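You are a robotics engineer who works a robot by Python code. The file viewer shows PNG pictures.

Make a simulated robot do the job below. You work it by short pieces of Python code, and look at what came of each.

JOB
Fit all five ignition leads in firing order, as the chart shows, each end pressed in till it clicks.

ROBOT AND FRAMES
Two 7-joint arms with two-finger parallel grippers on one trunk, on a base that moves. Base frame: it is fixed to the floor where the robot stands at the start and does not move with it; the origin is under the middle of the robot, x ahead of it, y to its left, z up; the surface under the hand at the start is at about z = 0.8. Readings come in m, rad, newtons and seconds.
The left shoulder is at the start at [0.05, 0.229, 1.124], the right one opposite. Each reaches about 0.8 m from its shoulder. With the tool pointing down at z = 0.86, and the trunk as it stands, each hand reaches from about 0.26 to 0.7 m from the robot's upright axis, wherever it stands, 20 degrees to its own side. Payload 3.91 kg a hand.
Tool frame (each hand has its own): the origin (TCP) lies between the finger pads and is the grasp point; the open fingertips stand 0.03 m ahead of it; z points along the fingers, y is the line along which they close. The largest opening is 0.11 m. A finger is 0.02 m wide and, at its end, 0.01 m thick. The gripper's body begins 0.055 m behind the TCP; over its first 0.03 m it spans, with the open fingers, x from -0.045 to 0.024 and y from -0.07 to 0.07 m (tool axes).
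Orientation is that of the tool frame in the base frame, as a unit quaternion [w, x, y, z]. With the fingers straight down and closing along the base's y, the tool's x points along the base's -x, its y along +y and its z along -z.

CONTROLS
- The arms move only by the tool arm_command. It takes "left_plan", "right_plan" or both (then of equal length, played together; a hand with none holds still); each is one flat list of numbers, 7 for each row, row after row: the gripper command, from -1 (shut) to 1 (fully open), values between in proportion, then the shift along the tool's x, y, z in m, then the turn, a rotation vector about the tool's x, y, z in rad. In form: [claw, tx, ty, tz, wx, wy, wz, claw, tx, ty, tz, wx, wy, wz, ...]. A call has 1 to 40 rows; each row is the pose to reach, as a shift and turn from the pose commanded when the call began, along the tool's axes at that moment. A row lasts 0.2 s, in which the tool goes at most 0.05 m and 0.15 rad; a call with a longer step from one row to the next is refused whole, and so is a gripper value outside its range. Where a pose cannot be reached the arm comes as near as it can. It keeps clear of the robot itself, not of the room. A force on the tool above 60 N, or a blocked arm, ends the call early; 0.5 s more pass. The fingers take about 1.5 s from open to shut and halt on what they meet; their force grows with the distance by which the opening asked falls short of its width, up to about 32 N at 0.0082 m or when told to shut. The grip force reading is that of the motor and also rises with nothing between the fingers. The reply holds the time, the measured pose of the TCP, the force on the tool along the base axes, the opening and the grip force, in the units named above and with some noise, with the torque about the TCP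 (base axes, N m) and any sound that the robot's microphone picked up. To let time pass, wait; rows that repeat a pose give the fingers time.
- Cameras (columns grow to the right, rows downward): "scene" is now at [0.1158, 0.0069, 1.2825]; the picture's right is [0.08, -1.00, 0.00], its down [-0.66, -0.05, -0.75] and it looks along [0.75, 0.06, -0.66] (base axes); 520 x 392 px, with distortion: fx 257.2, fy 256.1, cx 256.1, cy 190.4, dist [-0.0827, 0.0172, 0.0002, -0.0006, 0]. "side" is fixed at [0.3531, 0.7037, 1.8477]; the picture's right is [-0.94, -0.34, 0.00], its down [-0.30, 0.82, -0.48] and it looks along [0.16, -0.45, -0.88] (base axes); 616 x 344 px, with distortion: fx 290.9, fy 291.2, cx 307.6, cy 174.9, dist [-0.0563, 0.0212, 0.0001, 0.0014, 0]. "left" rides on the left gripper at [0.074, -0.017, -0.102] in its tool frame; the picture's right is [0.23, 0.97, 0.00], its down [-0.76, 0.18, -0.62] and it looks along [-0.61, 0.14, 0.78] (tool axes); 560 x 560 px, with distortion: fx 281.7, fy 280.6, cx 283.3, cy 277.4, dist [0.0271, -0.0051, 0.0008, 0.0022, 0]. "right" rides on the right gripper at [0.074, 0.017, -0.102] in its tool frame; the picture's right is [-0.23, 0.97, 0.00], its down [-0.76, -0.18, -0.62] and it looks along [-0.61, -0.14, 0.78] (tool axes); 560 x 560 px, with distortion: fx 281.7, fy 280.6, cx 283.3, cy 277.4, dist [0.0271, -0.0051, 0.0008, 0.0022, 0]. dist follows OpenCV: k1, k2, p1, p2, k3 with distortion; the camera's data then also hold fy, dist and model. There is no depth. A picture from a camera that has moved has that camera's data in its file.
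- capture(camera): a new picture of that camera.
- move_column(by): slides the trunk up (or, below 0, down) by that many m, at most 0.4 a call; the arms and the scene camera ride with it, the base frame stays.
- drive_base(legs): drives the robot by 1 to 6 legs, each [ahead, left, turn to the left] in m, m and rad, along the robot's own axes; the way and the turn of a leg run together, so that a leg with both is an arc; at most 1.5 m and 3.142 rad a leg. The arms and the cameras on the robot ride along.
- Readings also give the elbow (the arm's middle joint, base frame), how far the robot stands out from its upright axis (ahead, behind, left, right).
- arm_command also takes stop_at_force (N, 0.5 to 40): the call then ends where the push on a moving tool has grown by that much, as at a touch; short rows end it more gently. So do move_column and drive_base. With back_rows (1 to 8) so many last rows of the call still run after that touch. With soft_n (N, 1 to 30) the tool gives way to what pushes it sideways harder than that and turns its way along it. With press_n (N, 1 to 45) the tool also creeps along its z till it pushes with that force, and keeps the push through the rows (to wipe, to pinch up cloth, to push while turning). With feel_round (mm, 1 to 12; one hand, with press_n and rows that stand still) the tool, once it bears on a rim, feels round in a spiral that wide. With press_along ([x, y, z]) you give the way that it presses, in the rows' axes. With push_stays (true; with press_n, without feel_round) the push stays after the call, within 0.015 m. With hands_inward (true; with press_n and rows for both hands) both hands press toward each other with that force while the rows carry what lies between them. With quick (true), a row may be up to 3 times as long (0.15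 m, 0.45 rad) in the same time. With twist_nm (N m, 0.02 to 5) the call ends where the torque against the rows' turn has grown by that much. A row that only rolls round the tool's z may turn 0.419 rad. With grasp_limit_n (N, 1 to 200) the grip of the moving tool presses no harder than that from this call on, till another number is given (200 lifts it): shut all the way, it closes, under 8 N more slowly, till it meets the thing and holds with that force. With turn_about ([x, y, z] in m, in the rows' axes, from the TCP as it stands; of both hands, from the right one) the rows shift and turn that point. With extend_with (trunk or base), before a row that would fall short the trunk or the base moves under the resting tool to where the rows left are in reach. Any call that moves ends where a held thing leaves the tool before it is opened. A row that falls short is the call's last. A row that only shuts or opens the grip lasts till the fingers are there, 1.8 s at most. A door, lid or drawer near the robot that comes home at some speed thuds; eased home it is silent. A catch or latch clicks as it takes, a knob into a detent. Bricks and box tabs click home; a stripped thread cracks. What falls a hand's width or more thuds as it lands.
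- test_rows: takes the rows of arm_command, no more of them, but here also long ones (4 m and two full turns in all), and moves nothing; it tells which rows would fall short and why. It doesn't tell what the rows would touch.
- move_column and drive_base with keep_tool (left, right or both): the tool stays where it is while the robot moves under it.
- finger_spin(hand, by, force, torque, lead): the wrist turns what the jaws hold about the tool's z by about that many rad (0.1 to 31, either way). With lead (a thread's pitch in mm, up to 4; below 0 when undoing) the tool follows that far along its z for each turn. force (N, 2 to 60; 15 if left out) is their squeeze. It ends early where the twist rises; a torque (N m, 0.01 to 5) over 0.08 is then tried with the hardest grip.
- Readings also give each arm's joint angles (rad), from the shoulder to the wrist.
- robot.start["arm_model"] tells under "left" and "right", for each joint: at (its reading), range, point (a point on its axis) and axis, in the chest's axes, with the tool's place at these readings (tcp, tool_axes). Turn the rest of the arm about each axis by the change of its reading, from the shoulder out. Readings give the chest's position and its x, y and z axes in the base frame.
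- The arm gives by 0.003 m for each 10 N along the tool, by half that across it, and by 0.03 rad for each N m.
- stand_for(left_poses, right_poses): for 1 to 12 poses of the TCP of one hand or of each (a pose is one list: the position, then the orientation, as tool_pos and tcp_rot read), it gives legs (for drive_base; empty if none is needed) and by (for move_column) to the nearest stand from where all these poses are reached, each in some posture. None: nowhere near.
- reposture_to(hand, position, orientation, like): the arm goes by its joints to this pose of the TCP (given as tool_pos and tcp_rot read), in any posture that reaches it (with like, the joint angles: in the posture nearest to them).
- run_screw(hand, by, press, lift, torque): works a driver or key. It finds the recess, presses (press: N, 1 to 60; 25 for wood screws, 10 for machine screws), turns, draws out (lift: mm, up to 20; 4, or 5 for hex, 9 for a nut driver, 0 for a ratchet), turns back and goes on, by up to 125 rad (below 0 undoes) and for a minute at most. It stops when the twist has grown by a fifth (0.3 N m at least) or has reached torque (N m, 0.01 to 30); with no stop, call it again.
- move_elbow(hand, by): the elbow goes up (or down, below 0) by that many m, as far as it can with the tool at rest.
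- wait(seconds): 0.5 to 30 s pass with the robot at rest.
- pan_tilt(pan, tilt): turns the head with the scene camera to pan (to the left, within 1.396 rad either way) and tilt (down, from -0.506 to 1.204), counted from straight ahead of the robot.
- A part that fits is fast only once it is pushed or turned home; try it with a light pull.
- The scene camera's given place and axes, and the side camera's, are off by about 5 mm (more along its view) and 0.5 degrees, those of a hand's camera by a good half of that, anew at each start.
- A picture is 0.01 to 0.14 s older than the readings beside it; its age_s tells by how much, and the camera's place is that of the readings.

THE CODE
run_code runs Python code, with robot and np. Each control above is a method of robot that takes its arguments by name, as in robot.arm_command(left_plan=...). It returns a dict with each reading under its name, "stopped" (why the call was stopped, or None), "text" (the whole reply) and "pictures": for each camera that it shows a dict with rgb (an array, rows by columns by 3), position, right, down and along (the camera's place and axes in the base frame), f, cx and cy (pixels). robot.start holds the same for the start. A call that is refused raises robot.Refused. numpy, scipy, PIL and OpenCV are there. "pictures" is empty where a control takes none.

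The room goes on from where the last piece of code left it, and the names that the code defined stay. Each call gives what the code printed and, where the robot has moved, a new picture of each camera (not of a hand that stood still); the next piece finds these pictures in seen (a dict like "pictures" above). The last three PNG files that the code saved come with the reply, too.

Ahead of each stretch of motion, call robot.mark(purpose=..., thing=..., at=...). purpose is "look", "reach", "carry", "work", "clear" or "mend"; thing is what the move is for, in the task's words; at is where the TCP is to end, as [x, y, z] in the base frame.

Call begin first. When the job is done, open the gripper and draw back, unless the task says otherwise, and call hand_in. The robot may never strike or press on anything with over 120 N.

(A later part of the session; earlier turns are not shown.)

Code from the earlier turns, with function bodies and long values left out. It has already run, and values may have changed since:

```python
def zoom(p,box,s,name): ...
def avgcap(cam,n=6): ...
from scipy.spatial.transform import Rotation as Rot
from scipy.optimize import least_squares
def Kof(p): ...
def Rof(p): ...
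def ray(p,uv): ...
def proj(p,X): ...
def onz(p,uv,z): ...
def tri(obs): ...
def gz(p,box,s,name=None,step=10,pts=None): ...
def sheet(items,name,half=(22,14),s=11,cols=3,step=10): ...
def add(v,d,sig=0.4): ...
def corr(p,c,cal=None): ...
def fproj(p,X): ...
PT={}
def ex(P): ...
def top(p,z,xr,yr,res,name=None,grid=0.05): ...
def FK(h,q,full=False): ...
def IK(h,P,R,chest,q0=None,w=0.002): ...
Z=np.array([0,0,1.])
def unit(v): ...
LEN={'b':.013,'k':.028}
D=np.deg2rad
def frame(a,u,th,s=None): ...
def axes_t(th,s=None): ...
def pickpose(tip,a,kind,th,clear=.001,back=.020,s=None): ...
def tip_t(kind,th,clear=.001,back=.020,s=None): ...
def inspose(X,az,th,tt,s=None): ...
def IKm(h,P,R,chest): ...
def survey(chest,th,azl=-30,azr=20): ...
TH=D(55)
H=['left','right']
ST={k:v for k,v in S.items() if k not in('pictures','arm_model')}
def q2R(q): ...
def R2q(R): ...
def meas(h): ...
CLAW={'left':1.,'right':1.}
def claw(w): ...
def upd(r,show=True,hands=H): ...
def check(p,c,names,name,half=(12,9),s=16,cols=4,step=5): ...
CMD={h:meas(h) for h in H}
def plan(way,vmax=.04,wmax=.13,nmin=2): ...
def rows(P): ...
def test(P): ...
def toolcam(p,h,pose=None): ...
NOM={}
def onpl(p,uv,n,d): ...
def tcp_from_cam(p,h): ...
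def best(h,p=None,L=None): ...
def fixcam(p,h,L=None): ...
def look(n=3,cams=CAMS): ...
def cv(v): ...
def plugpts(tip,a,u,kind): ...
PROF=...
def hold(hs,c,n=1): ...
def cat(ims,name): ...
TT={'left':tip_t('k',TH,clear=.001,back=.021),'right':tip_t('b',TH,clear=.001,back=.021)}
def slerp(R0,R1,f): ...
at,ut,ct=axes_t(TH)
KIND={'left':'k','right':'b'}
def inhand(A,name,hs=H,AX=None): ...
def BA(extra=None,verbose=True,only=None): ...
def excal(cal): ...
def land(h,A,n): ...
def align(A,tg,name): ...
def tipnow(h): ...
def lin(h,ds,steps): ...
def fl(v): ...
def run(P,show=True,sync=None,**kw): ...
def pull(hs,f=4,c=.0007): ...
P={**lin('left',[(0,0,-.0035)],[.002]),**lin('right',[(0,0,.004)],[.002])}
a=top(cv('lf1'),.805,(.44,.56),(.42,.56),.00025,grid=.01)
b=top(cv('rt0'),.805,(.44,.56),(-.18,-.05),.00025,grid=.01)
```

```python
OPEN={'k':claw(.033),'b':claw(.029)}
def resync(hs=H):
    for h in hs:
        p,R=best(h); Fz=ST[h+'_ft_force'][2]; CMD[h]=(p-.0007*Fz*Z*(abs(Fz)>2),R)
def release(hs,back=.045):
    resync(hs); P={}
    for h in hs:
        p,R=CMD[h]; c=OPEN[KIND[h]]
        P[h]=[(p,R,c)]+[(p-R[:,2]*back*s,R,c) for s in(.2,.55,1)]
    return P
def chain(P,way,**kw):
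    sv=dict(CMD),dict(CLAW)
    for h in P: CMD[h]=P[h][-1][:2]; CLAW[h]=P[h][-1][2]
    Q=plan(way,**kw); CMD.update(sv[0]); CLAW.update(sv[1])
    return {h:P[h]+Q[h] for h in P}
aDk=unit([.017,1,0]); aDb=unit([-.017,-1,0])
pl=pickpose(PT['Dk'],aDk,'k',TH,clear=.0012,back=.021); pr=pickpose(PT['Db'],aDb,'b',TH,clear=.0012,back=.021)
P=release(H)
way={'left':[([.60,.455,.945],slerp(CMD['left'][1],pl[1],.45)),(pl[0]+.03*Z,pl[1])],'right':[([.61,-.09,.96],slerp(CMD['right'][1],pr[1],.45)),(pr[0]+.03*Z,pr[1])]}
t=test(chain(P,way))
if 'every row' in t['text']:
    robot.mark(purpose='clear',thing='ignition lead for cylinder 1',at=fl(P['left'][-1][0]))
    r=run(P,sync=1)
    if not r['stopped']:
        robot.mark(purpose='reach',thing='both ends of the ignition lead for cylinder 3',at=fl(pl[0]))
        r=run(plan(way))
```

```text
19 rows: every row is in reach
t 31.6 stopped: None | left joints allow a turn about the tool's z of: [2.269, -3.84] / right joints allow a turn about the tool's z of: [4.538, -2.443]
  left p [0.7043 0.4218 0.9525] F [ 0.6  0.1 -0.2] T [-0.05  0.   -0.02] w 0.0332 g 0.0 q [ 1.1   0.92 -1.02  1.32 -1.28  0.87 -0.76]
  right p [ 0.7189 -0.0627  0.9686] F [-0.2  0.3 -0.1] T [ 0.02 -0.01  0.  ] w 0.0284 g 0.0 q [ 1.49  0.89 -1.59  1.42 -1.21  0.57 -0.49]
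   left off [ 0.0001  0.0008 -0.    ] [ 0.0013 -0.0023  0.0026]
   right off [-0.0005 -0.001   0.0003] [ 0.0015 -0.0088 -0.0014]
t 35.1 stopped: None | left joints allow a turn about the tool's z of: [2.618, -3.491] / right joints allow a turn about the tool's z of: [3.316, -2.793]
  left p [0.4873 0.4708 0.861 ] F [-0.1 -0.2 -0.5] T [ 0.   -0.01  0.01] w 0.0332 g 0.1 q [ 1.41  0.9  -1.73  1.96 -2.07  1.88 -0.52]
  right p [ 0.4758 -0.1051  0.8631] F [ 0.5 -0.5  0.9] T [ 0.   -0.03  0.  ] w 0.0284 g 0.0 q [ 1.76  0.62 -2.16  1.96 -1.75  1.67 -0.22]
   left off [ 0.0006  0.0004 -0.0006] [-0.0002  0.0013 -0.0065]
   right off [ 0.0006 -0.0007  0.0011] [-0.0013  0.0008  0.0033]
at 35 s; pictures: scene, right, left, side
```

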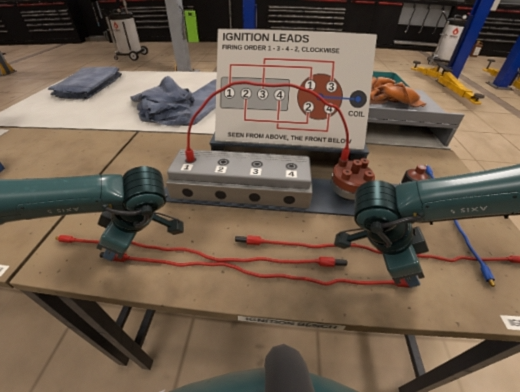

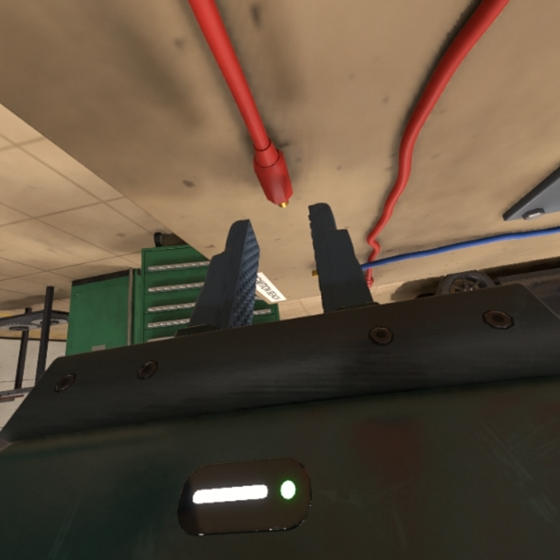

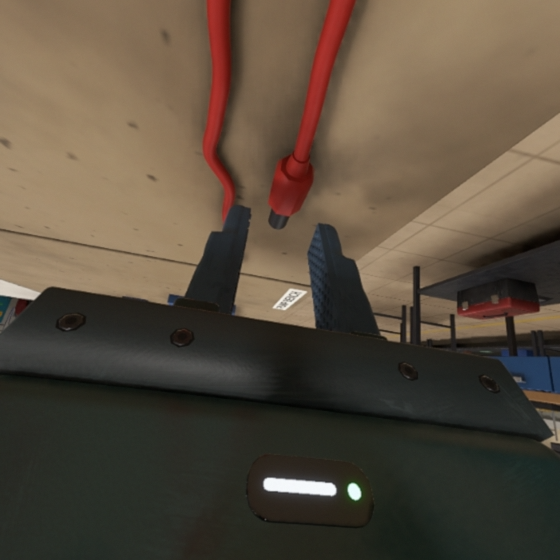

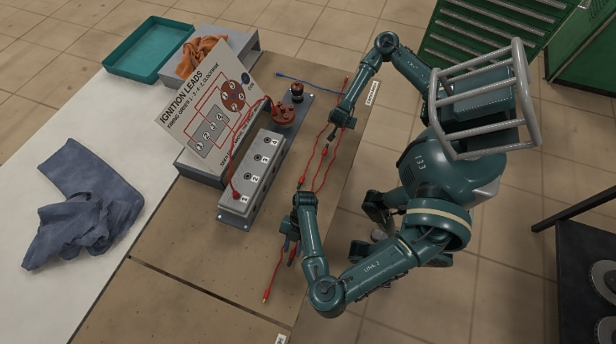

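```python
A7=look(3)
def ov(A,spec,name):
    it=[]
    for h,tip,a,k in spec:
        uv=fproj(corr(A[h],h),plugpts(tip,a,Z,k)); c=(uv.min(0)+uv.max(0))/2; it.append((A[h],c,uv)); print(h,'tip px',fproj(corr(A[h],h),tip))
    sheet(it,name,(35,45),10,2)
ov(A7,[('left',PT['Dk'],aDk,'k'),('right',PT['Db'],aDb,'b')],'a.png')
cat([gz(A7['scene'],(170,70,390,210),4),gz(A7['side'],(200,80,310,220),5)],'b.png')
```

```text
left tip px [276.6236 220.4562]
right tip px [281.528  201.7595]
at 35 s; pictures: a.png, b.png
```

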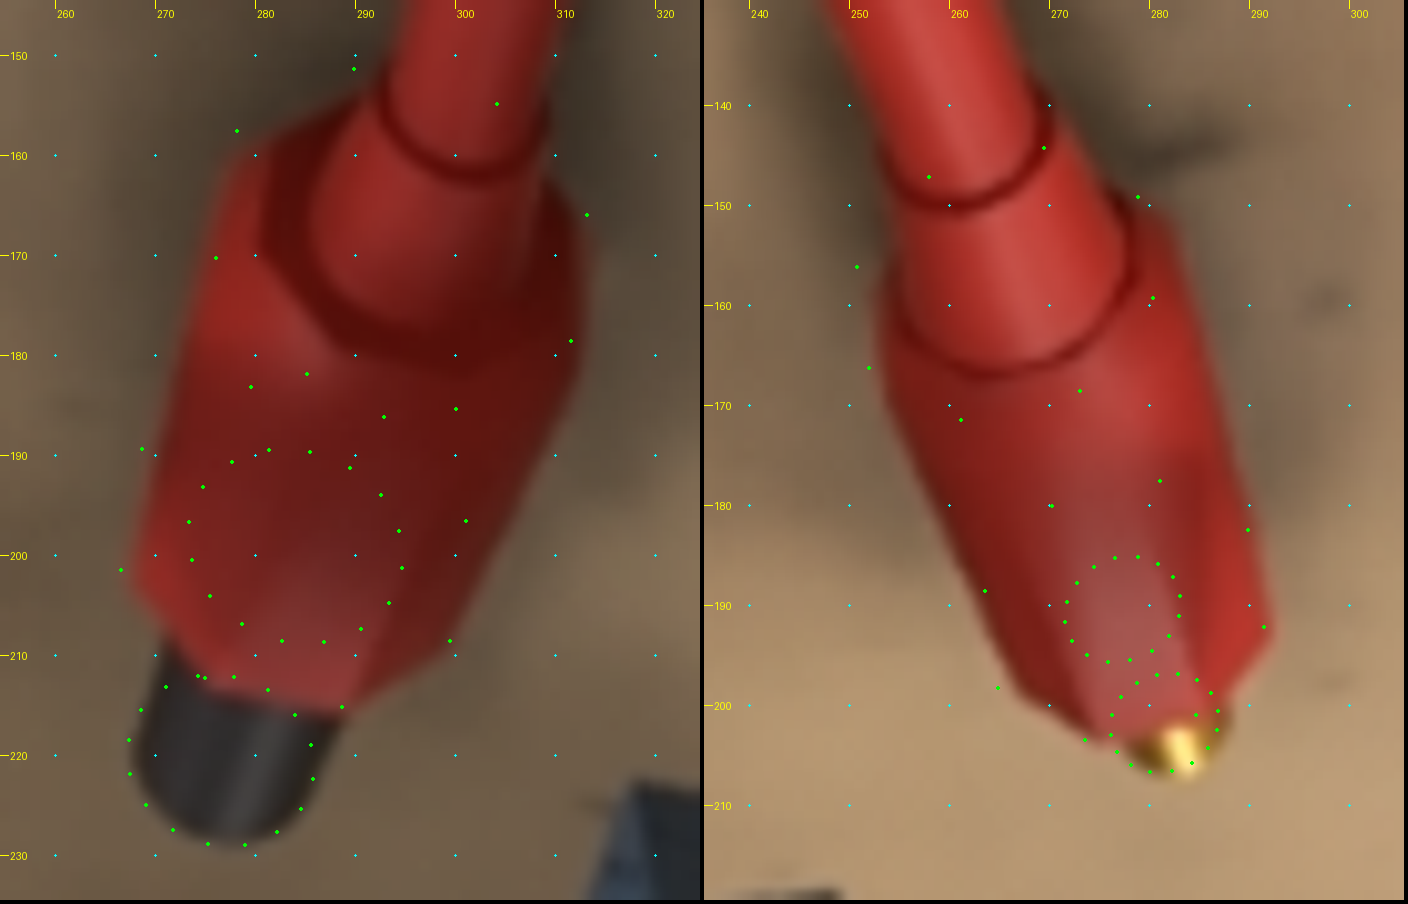

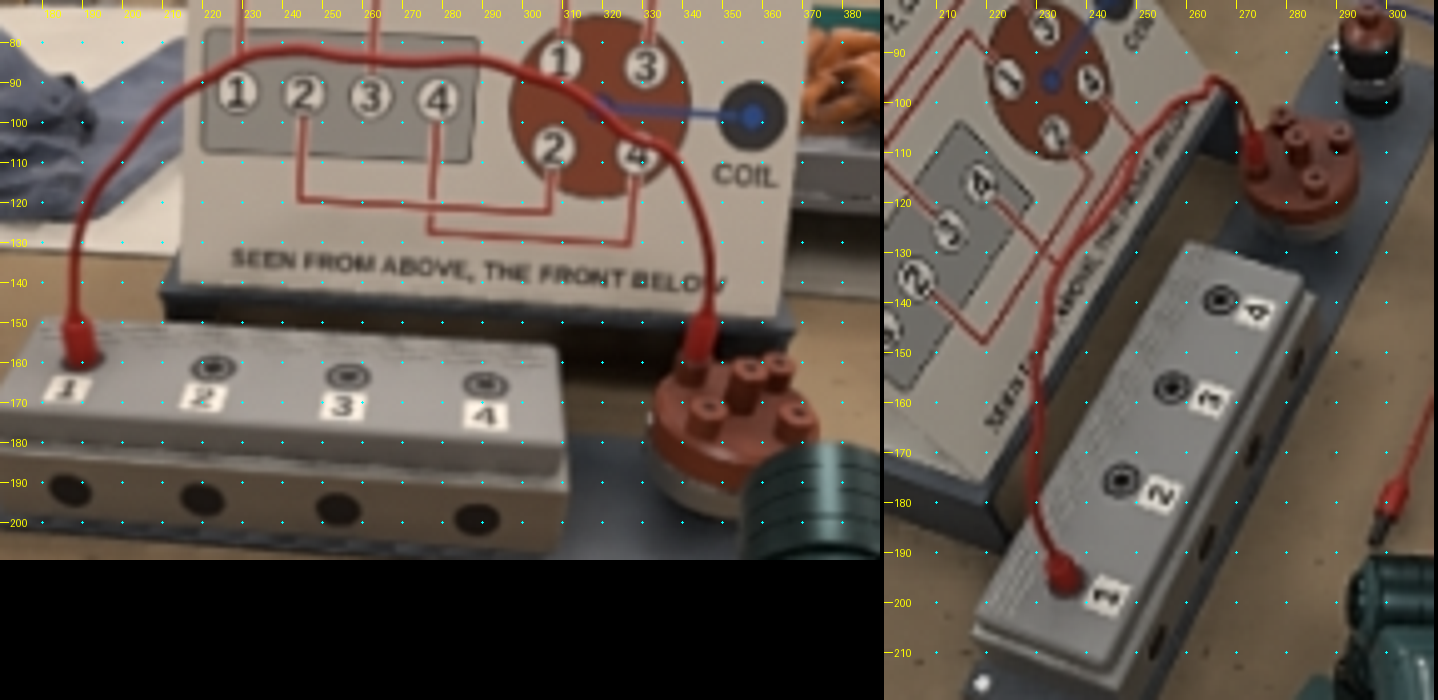

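```python
def retip(A,h,uv,z): return onz(corr(A[h],h),uv,z)
TIP={'left':retip(A7,'left',(277.2,221.1),.8088),'right':retip(A7,'right',(282.8,202.3),.8072)}; print(TIP)
pl=pickpose(TIP['left'],aDk,'k',TH,clear=.0012,back=.021); pr=pickpose(TIP['right'],aDb,'b',TH,clear=.0012,back=.021)
r=run(plan({'left':[pl],'right':[pr]},vmax=.01),stop_at_force=6)
if not r['stopped']: r=run(hold(H,-1))
A8=look(2,H)
for h in H:
    P_,R_=A8[h]['tcp']; t_=R_.T@(TIP[h]-P_); print(h,t_,TT[h]); t_[1]=0; TT[h]=t_
cat([gz(A8[h],(245,190,315,280),9,pts=fproj(corr(NOM[h],h),plugpts(TT[h],at,ut,KIND[h]))) for h in H],'a.png')
def curve3d(pa,uva,pb,uvb):
    uvb=np.array(uvb,float); s=np.linspace(0,len(uvb)-1,300); B=np.stack([np.interp(s,np.arange(len(uvb)),uvb[:,i]) for i in(0,1)],1)
    out=[]
    for uv in uva:
        o,d=ray(pa,uv); X=o+d*((np.arange(.55,.92,.002)-o[0])/d[0])[:,None]
        e=np.linalg.norm(fproj(pb,X)[:,None]-B[None],axis=2).min(1); out.append(np.r_[X[e.argmin()],e.min()])
    return np.array(out)
print(curve3d(corr(A7['scene'],'scene'),[(188,135),(193,118),(207,98),(225,86),(245,82),(270,84),(295,87),(320,97),(337,110),(345,130)],corr(A7['side'],'side'),[(234,193),(229.5,180),(230,165),(230.5,150),(233,136),(240,124),(247,113),(252,104),(260,98),(265,95),(270,100),(273,108)]))
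```

```text
{'left': array([0.4879, 0.5295, 0.8088]), 'right': array([ 0.4763, -0.149 ,  0.8072])}
t 37.1 stopped: None | left joints allow a turn about the tool's z of: [2.618, -3.491] / right joints allow a turn about the tool's z of: [3.316, -2.793]
  left p [0.4877 0.4724 0.8319] F [ 0.4  0.1 -0.2] T [-0.01 -0.01  0.  ] w 0.0332 g 0.2 q [ 1.41  0.88 -1.83  1.92 -2.09  1.79 -0.48]
  right p [ 0.4766 -0.1046  0.8328] F [-0.3  0.5 -0.7] T [ 0.02 -0.01  0.03] w 0.0284 g 0.1 q [ 1.69  0.6  -2.18  1.92 -1.8   1.62 -0.2 ]
   left off [0.0004 0.0002 0.0004] [-0.0018  0.0015 -0.0019]
   right off [-0.0003  0.0004  0.001 ] [-0.0001  0.0008  0.0021]
t 37.6 stopped: None | left_mean force: [-0.25, 0.22, -0.12] / right_mean force: [-0.01, 0.02, -0.2] / left joints allow a turn about the tool's z of: [2.618, -3.491] / right joints allow a turn about the tool's z of: [3.316, -2.793]
  left p [0.4877 0.4723 0.8319] F [-0.1  0.   0.2] T [0.   0.02 0.  ] w 0.0183 g 31.9 q [ 1.4   0.88 -1.83  1.92 -2.09  1.8  -0.48]
  right p [ 0.4766 -0.1045  0.833 ] F [-2.  -0.1  1. ] T [-0.01 -0.02 -0.03] w 0.0146 g 32.4 q [ 1.69  0.6  -2.18  1.92 -1.8   1.62 -0.2 ]
   left off [ 0.0007  0.0005 -0.0002] [-0.0002  0.0012  0.0009]
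   right off [-0.0001 -0.      0.0005] [-0.0001 -0.0007  0.0007]
left [-0.034   0.0009  0.0515] [-0.0352  0.      0.0508]
right [-0.0208  0.0002  0.0456] [-0.0213  0.      0.0433]
[[ 0.746   0.3723  0.9668  0.2588]
 [ 0.75    0.3537  1.011   0.1454]
 [ 0.754   0.315   1.0593  0.1586]
 [ 0.762   0.2735  1.0846  0.2701]
 [ 0.764   0.2292  1.0938  0.101 ]
 [ 0.766   0.1749  1.0904  0.234 ]
 [ 0.768   0.1202  1.0852  0.1915]
 [ 0.766   0.0632  1.066   0.0766]
 [ 0.758   0.0221  1.0411  0.1013]
 [ 0.762  -0.0076  0.9903  0.0977]]
at 38 s; pictures: scene, right, left, side, a.png
```

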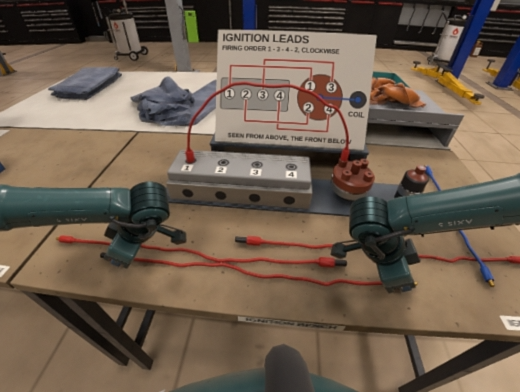

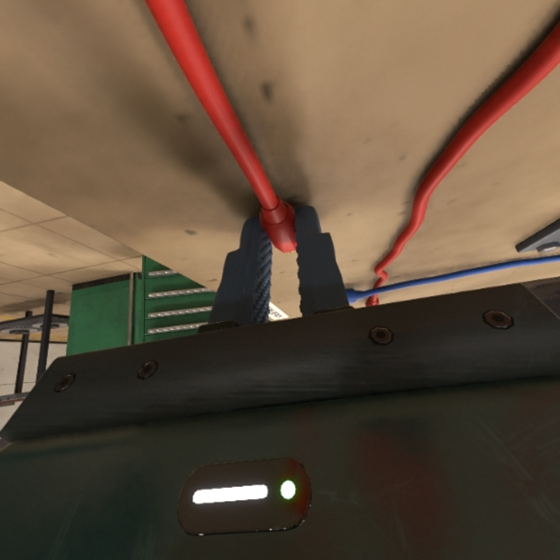

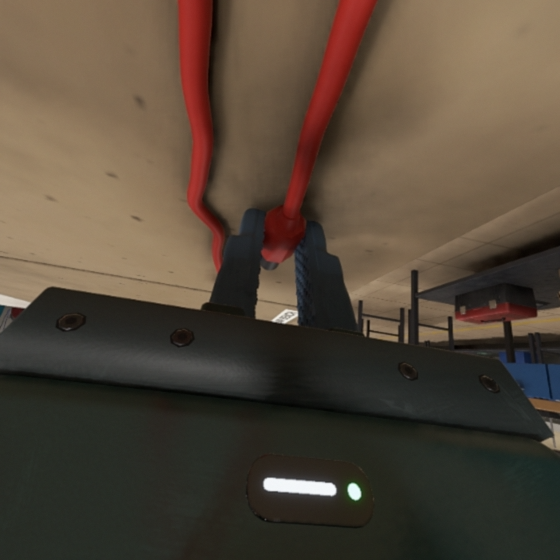

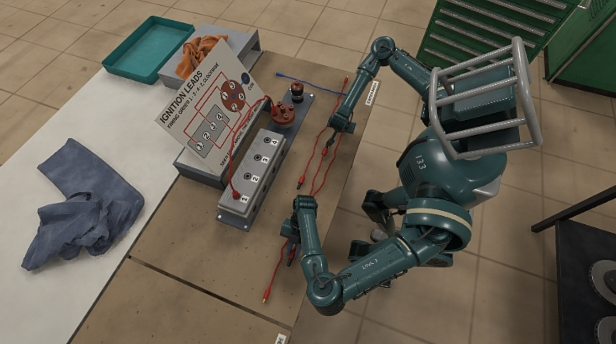

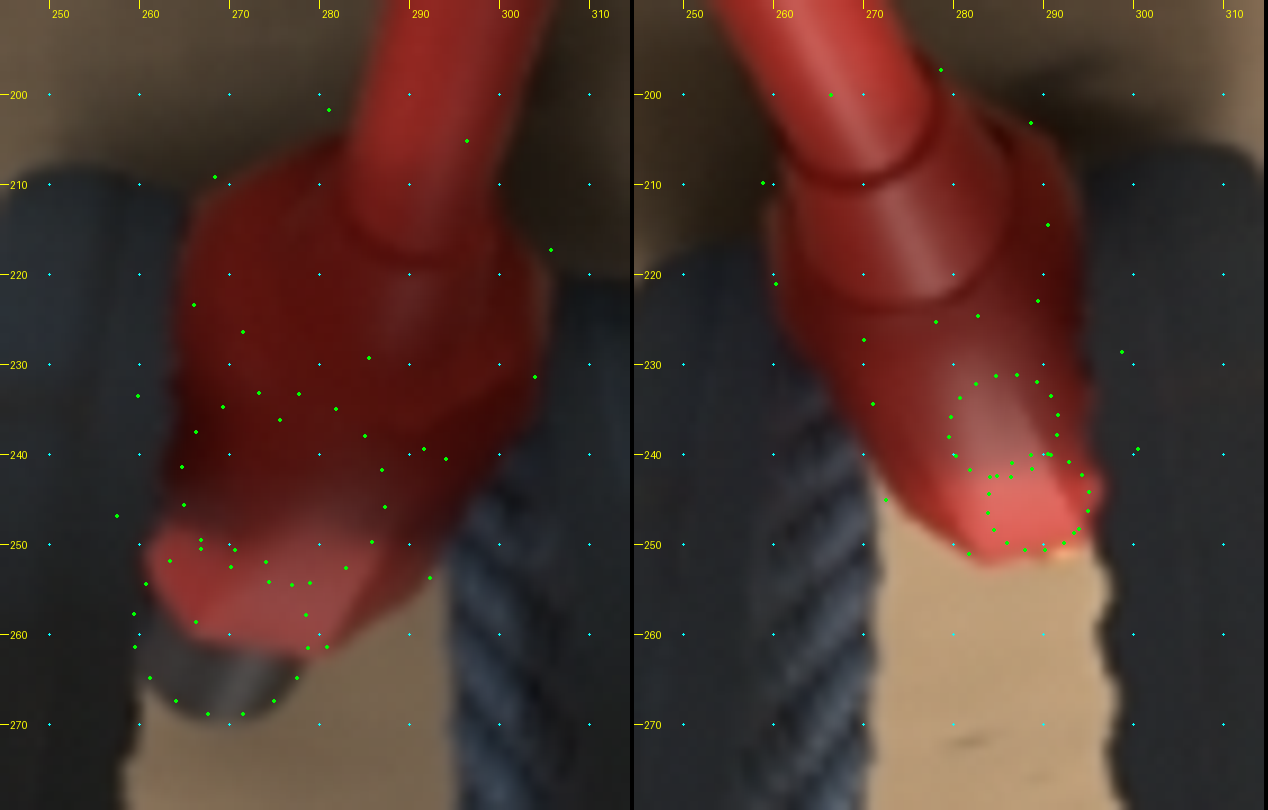

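```python
TT['left']=TT['left']+.0004*ut; TT['right']=TT['right']+.0004*ut+[0,.0004,0]
AZ={'left':D(-35),'right':D(45)}
TG={'left':'P3','right':'T3'}
def carryway(hs,mid=(-.10,0,.06),lift={'left':[0,-.02,.06],'right':[0,0,.06]},hov=.015):
    way={}
    for h in hs:
        g=inspose(PT[TG[h]]+hov*Z,AZ[h],TH,TT[h])
        way[h]=[(CMD[h][0]+lift[h],slerp(CMD[h][1],g[1],.1)),(g[0]+mid,slerp(CMD[h][1],g[1],.9)),g]
    return way
way=carryway(H); P=plan(way,vmax=.03,wmax=.11)
t=test(P)
if 'every row' in t['text']:
    robot.mark(purpose='carry',thing='ignition lead for cylinder 3',at=fl(way['left'][-1][0]))
    r=run(P)
    A9=look(4); align(A9,TG,'a.png')
```

```text
21 rows: every row is in reach
t 42.3 stopped: None | left joints allow a turn about the tool's z of: [5.061, -3.491] / right joints allow a turn about the tool's z of: [4.538, -2.269]
  left p [0.7201 0.2146 0.9673] F [ 0.2  0.9 -1.2] T [ 0.05  0.02 -0.01] w 0.0181 g 32.2 q [ 1.28  0.55 -1.3   1.51 -2.18  0.77  0.43]
  right p [ 0.7428 -0.0914  0.9663] F [-0.4  0.6 -0.7] T [ 0.01  0.   -0.04] w 0.0146 g 31.3 q [ 1.48  0.85 -1.59  1.24 -1.02  0.63 -0.71]
   left off [ 0.0004 -0.0001 -0.    ] [0.0046 0.0009 0.0009]
   right off [ 0.0006 -0.0004 -0.0016] [0.0059 0.0037 0.0002]
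left P3 land-socket [0.0004 0.0002 0.    ] height 0.014866178196113244 axis [-0.001   0.0046 -1.    ]
   px of land [266.0905 266.8816] px per mm x [-0.618  -1.2277] y [-1.2592  0.5428]
right T3 land-socket [ 0.0004 -0.0001  0.    ] height 0.013355695642245813 axis [-0.0037  0.0059 -1.    ]
   px of land [293.5043 253.3206] px per mm x [ 0.9052 -1.2099] y [-1.2162 -0.7854]
at 42 s; pictures: scene, right, left, side, a.png
```

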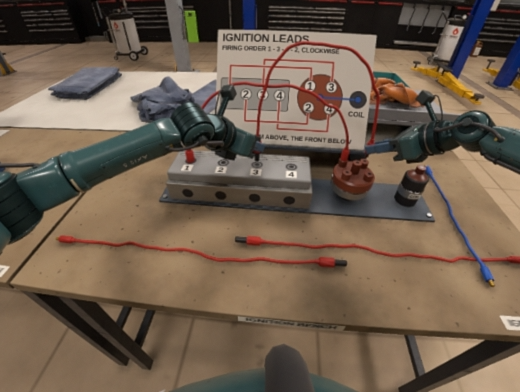

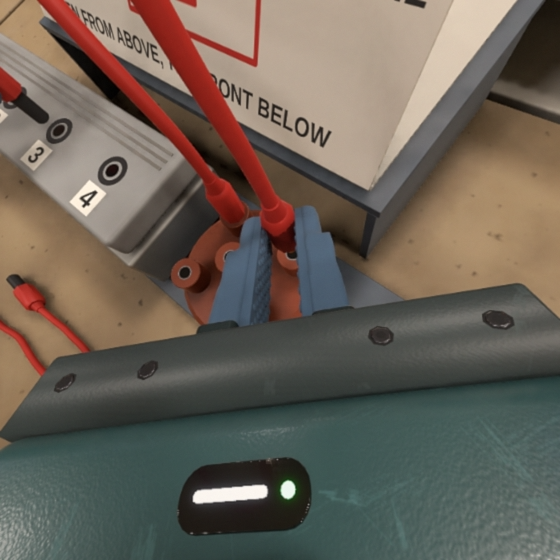

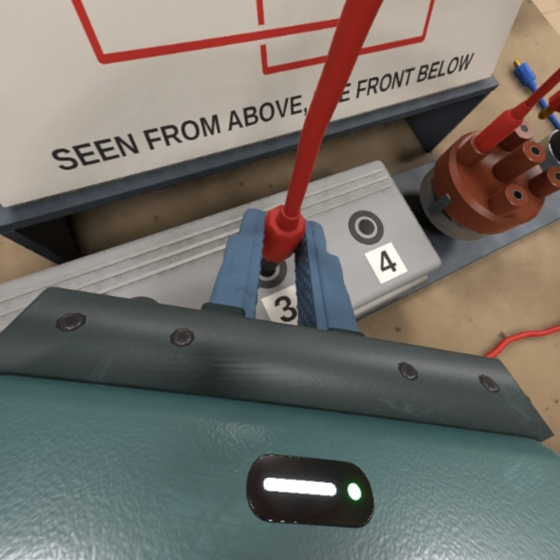

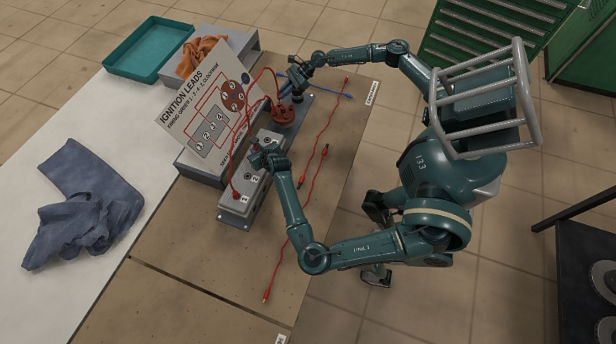

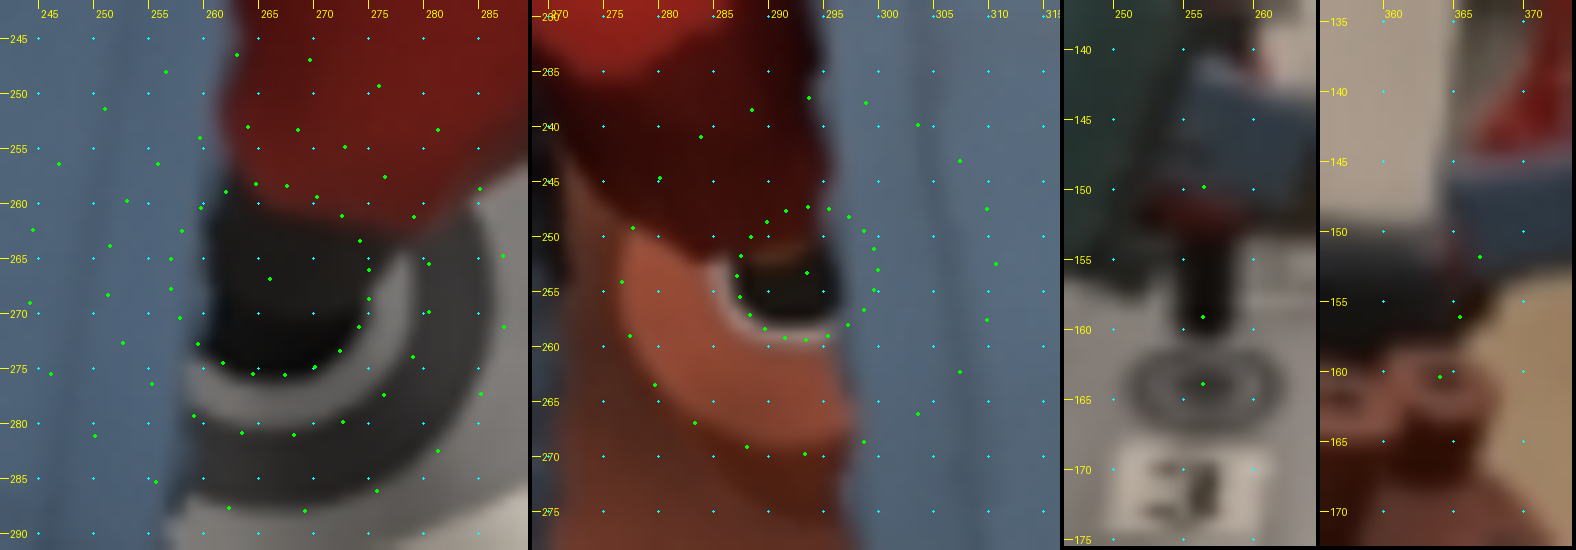

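```python
NAME={'P':'spark plug well %s','T':'distributor cap post %s'}
def press(h,dxy,A,depth=None,f=24):
    n=TG[h]; L,t,a=land(h,A,n); ht=t[2]-PT[n][2]
    depth=depth or (.036 if n[0]=='P' else .024)
    P=lin(h,[(dxy[0],dxy[1],-(ht-.004)),(0,0,-.004-depth)],[.005,.0045])
    nm={'TC':'centre post of the distributor cap','CO':'the coil'}.get(n) or NAME[n[0]]%n[1]
    robot.mark(purpose='work',thing='lead end into '+nm,at=fl(A[h]['tcp'][0]-Z*(ht+LEN[KIND[h]])))
    r=run(P,stop_at_force=f,sync=0); print('   depth',tipnow(h)-PT[n]); return r
r=press('left',(-.0002,0),A9)
if r.get('heard'): r=press('right',(0,.0007),A9)
```

```text
t 45.3 stopped: None | left joints allow a turn about the tool's z of: [4.887, -3.491] / heard: snap
  left p [0.7192 0.2144 0.9254] F [-0.3  2.2 12.2] T [-0.07 -0.11  0.02] w 0.0181 g 32.2 q [ 1.19  0.55 -1.3   1.48 -2.27  0.68  0.45]
   left off [-0.0009 -0.      0.0084] [-0.0097 -0.019  -0.0002]
   depth [ 0.0003 -0.0005 -0.027 ]
t 47.4 stopped: None | right joints allow a turn about the tool's z of: [4.538, -2.269] / heard: snap
  right p [ 0.7419 -0.0925  0.9393] F [ 0.2  0.3 11.9] T [ 0.16 -0.1   0.02] w 0.0146 g 31.7 q [ 1.4   0.84 -1.56  1.22 -1.    0.58 -0.78]
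   right off [-0.0002 -0.0007  0.0097] [ 0.0128 -0.0159 -0.0026]
   depth [ 0.0007  0.0005 -0.0131]
at 47 s; pictures: scene, right, left, side
```

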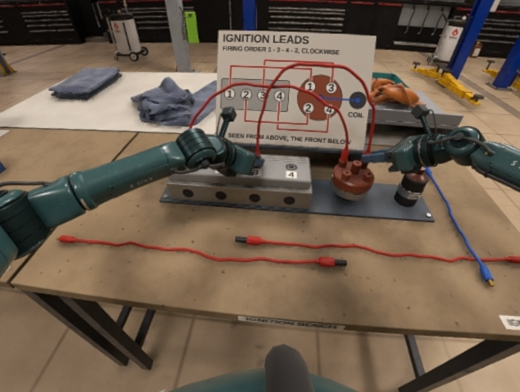

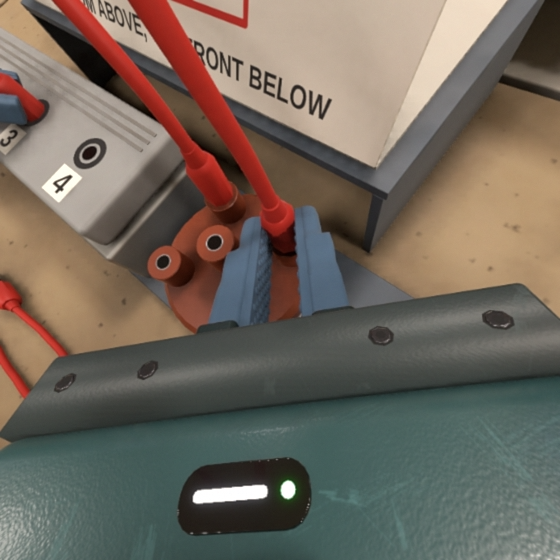

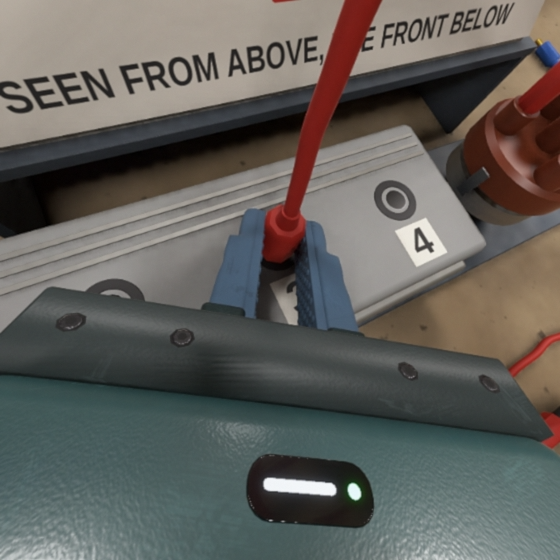

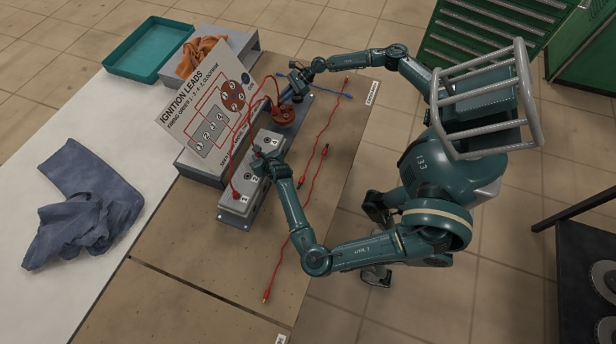

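```python
def pull(hs,over=.004):
    P={}
    for h in hs:
        p,R=CMD[h]; d=best(h)[0][2]-p[2]+over
        P[h]=[(p+Z*d*s,R,CLAW[h]) for s in(.45,.8,1)]
    r=run(P,sync=0)
    for h in hs: print('   depth',h,tipnow(h)-PT[TG[h]])
    return r
robot.mark(purpose='work',thing='light pull on both ends of lead 3',at=fl(best('right')[0]))
r=pull(H)
cat([top(cv('rt0'),.808,(.45,.58),(-.36,-.27),.00025,grid=.01),top(cv('rt1'),.808,(.45,.58),(-.36,-.27),.00025,grid=.01)],'a.png')
```

```text
t 48.3 stopped: None | left joints allow a turn about the tool's z of: [4.887, -3.491] / right joints allow a turn about the tool's z of: [4.538, -2.269]
  left p [0.7224 0.2139 0.9255] F [-1.6 -0.4 -3. ] T [-0.1   0.   -0.06] w 0.0181 g 31.7 q [ 1.2   0.55 -1.31  1.48 -2.25  0.7   0.44]
  right p [ 0.7425 -0.0917  0.9401] F [ 3.7  1.3 -6.1] T [-0.03 -0.02 -0.01] w 0.0146 g 32.3 q [ 1.43  0.84 -1.58  1.22 -1.02  0.6  -0.75]
   left off [ 0.0006 -0.0004 -0.0035] [-0.0013 -0.0013 -0.0011]
   right off [ 0.0001 -0.0001 -0.0035] [ 0.0019  0.0051 -0.0006]
   depth left [ 0.0007 -0.0004 -0.0274]
   depth right [ 0.0001  0.0006 -0.0131]
at 48 s; pictures: scene, side, a.png
```

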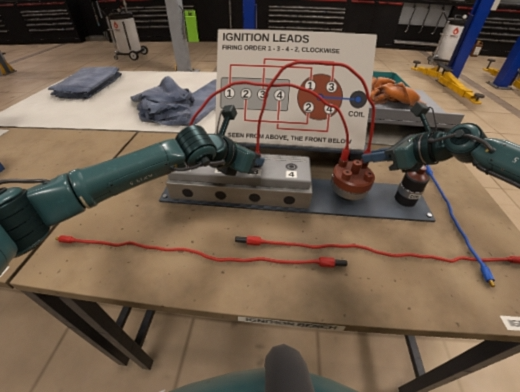

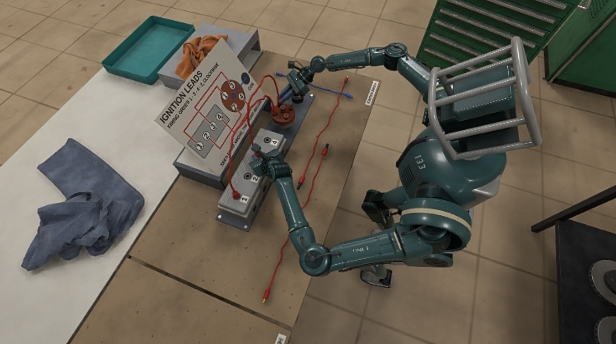

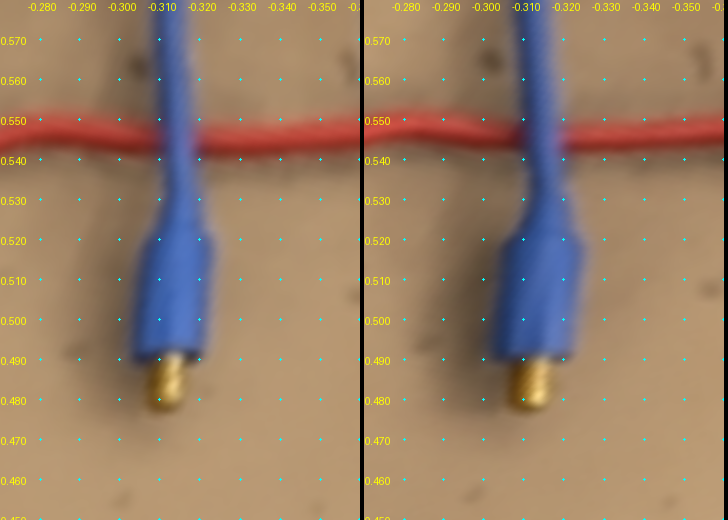

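```python
aUn=unit([-1,.085,0])
pr=pickpose(PT['Un'],aUn,'b',TH,clear=.0012,back=.021)
P=release(H)
way={'left':[([.63,.245,.99],CMD['left'][1]),([.57,.24,1.01],CMD['left'][1],claw(.06))],'right':[([.61,-.23,.985],slerp(CMD['right'][1],pr[1],.45)),(pr[0]+.03*Z,pr[1],claw(.033))]}
t=test(chain(P,way))
if 'every row' in t['text']:
    robot.mark(purpose='clear',thing='ignition lead for cylinder 3',at=fl(P['left'][-1][0]))
    r=run(P,sync=1)
    if not r['stopped']:
        robot.mark(purpose='reach',thing='near end of the blue coil lead',at=fl(pr[0]))
        r=run(plan(way))
        A10=look(3); ov(A10,[('right',PT['Un'],aUn,'b')],'a.png')
```

```text
20 rows: every row is in reach
t 50.8 stopped: None | left joints allow a turn about the tool's z of: [4.887, -3.491] / right joints allow a turn about the tool's z of: [4.363, -2.269]
  left p [0.6899 0.2351 0.954 ] F [0.4 0.8 0.1] T [0.02 0.02 0.02] w 0.0334 g 0.1 q [ 1.21  0.66 -1.27  1.67 -2.25  0.77  0.49]
  right p [ 0.7162 -0.1179  0.9683] F [ 0.1 -0.2 -0.1] T [-0.01  0.01  0.02] w 0.0296 g 0.1 q [ 1.48  0.97 -1.57  1.35 -1.03  0.64 -0.71]
   left off [-0.0006  0.0006  0.0006] [ 0.001  -0.0013  0.003 ]
   right off [ 0.0002 -0.0009 -0.0009] [ 0.0002 -0.0031 -0.0007]
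t 54.5 stopped: None | left joints allow a turn about the tool's z of: [4.887, -3.316] / right joints allow a turn about the tool's z of: [2.967, -2.967]
  left p [0.5687 0.2391 1.0088] F [ 0.2  0.6 -0.1] T [-0.01  0.   -0.01] w 0.0603 g 0.1 q [ 1.22  0.86 -1.2   2.19 -2.32  1.04  0.77]
  right p [ 0.5205 -0.3136  0.8615] F [0.8 0.4 0.2] T [-0.02 -0.02  0.  ] w 0.0328 g 0.0 q [ 1.57  0.86 -2.03  0.91 -1.23  1.83  0.08]
   left off [-0.0009 -0.0003 -0.0004] [0.0002 0.0024 0.0035]
   right off [-0.0006  0.0004  0.0003] [-0.0027 -0.0008  0.0013]
right tip px [283.3917 204.9196]
at 54 s; pictures: scene, right, left, side, a.png
```

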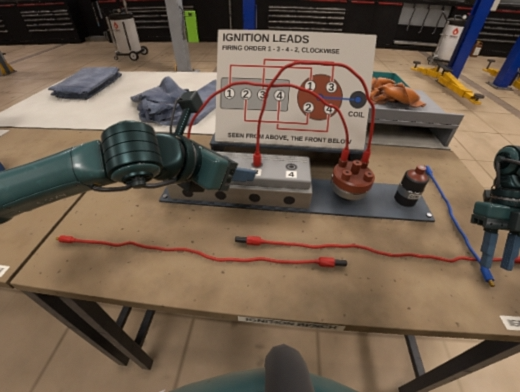

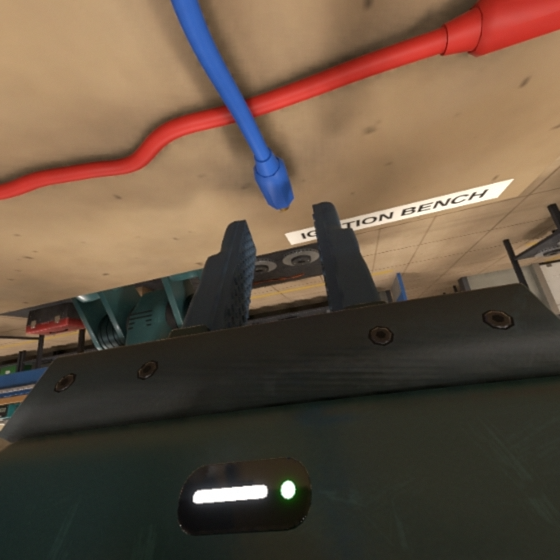

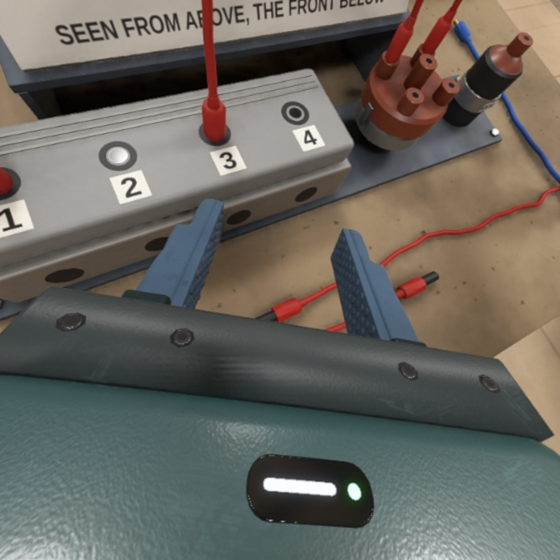

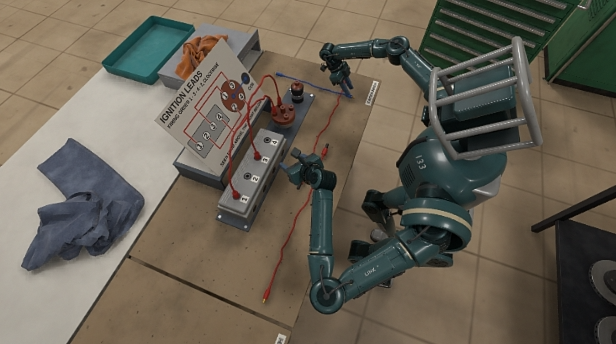

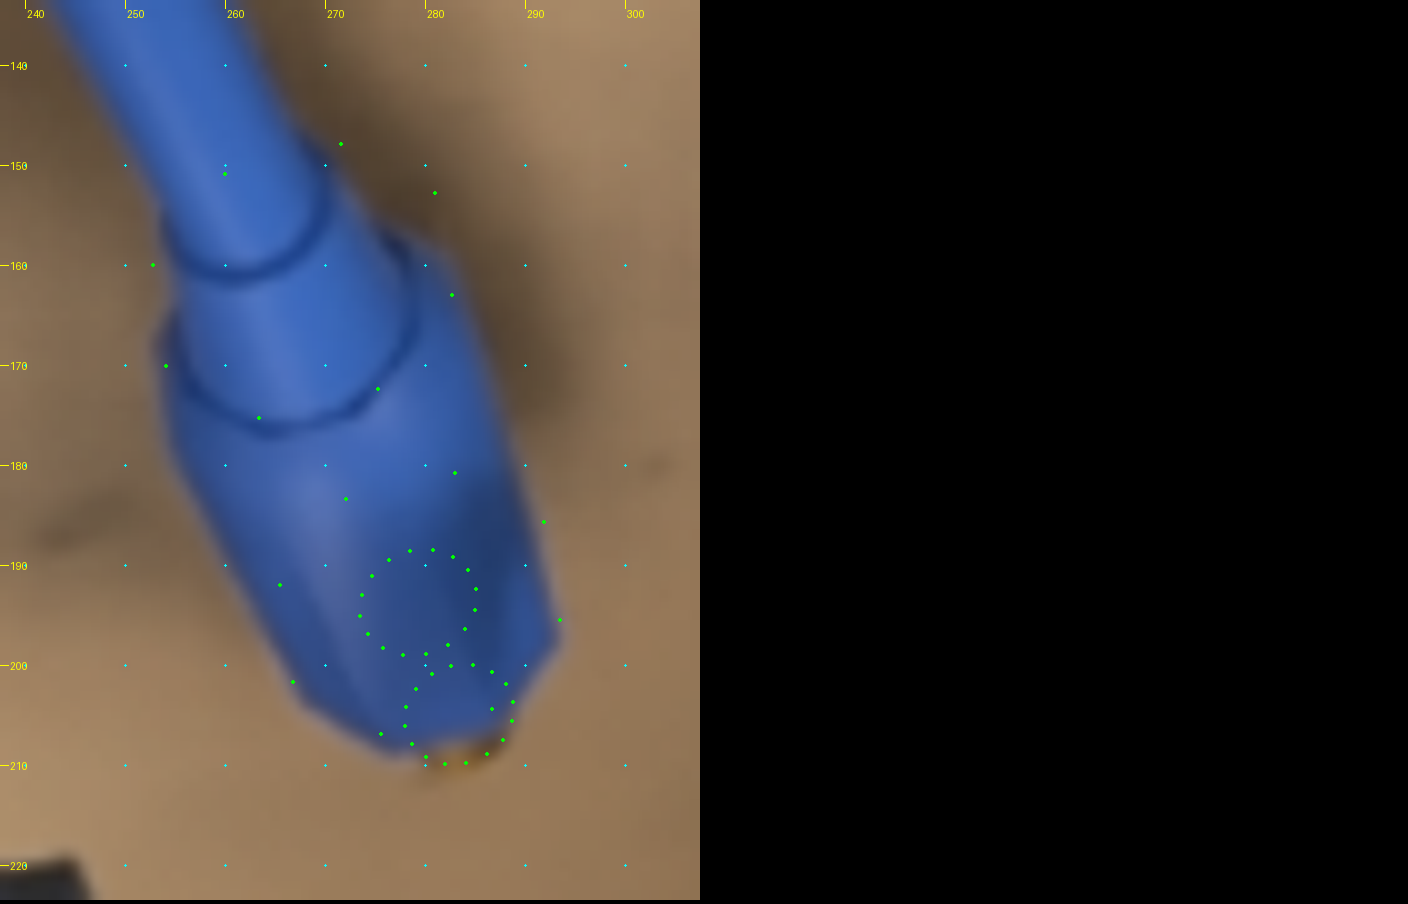

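```python
def feats(tip,a,u,kind):
    a=unit(a);u=unit(u-a*(a@u));v=np.cross(a,u); d0,r0,_=PROF[kind][2]; d1=PROF[kind][3][0]
    F=[tip-a*(d1+.010)+.004*u,tip-a*d1+.006*u]
    for t in np.deg2rad([67.5,22.5,-22.5,-67.5]): F.append(tip-a*d0+r0*(np.cos(t)*u+np.sin(t)*v))
    return np.array(F)
ref=np.array([(260.5,150.3),(264.5,167),(266.3,198.5),(274.7,204),(285.5,201.5),(292.6,193)])
pred=fproj(corr(A7['right'],'right'),feats(TIP['right'],aDb,Z,'b')); bias=ref-pred; print(bias)
ob=np.array([(260.5,161.7),(265,176.8),(267.8,204),(277,209.3),(287.5,206.3),(293.6,198)])-bias
cam=corr(A10['right'],'right')
def mk(x): return np.array([x[0],x[1],.0072-.013*x[3]]),np.array([-np.cos(x[2])*np.cos(x[3]),np.sin(x[2])*np.cos(x[3]),-np.sin(x[3])])
so=least_squares(lambda x:(fproj(cam,feats(*mk(x),Z,'b'))-ob).ravel(),[.478,-.311,.085,.08],x_scale=[.001,.001,.03,.03]); print(so.x,so.fun.round(1))
tU,aU=mk(so.x); ov(A10,[('right',tU,aU,'b')],'a.png')
```

```text
[[-2.4393 -1.1142]
 [-4.0542 -1.8529]
 [-0.0062 -0.3865]
 [-0.2896 -0.0985]
 [-0.5675 -0.1255]
 [-0.2298  0.1364]]
[-0.8066 -0.0408 -3.2918  3.9778] [ 11.8  25.5   6.2  11.4   8.2  -9.2  -0.7 -14.3 -10.5 -11.8 -15.4  -3.7]
right tip px [278.219  196.6388]
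at 54 s; pictures: a.png
```

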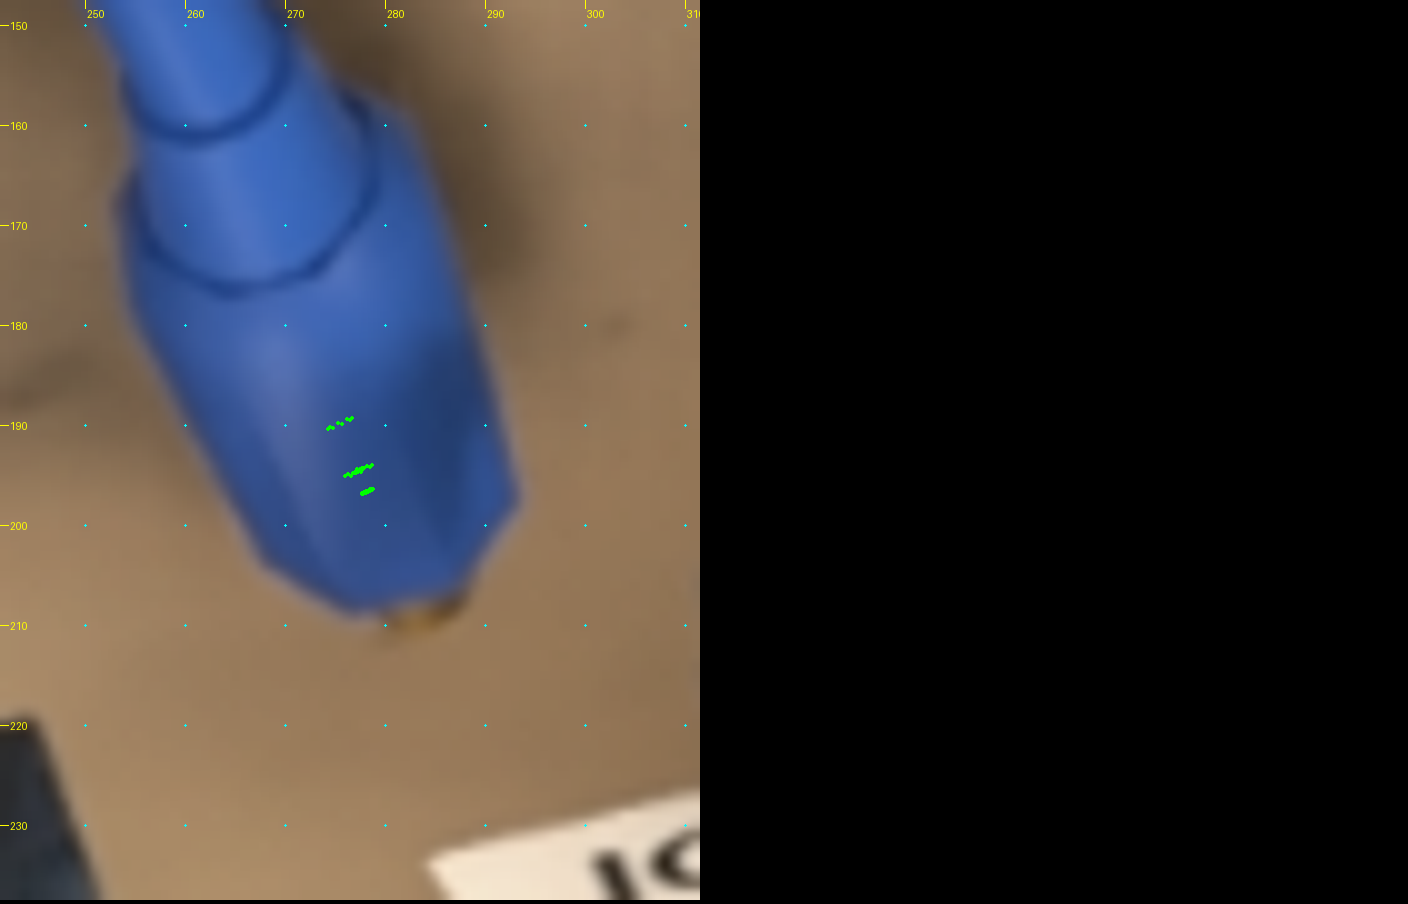

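```python
def mk(x): return np.array([x[0],x[1],.8072-.013*x[3]]),np.array([-np.cos(x[2])*np.cos(x[3]),np.sin(x[2])*np.cos(x[3]),-np.sin(x[3])])
so=least_squares(lambda x:(fproj(cam,feats(*mk(x),Z,'b'))-ob).ravel(),[.478,-.311,.085,.08],x_scale=[.001,.001,.03,.03]); print(so.x,so.fun.round(1))
tU,aU=mk(so.x); ov(A10,[('right',tU,aU,'b')],'a.png')
```

```text
[ 0.473  -0.3107  0.0485  0.0422] [-0.   0.2  0.  -0.2  0.6 -0.2 -0.4 -0.1 -0.4  0.3  0.3 -0.1]
right tip px [284.8256 205.9637]
at 54 s; pictures: a.png
```

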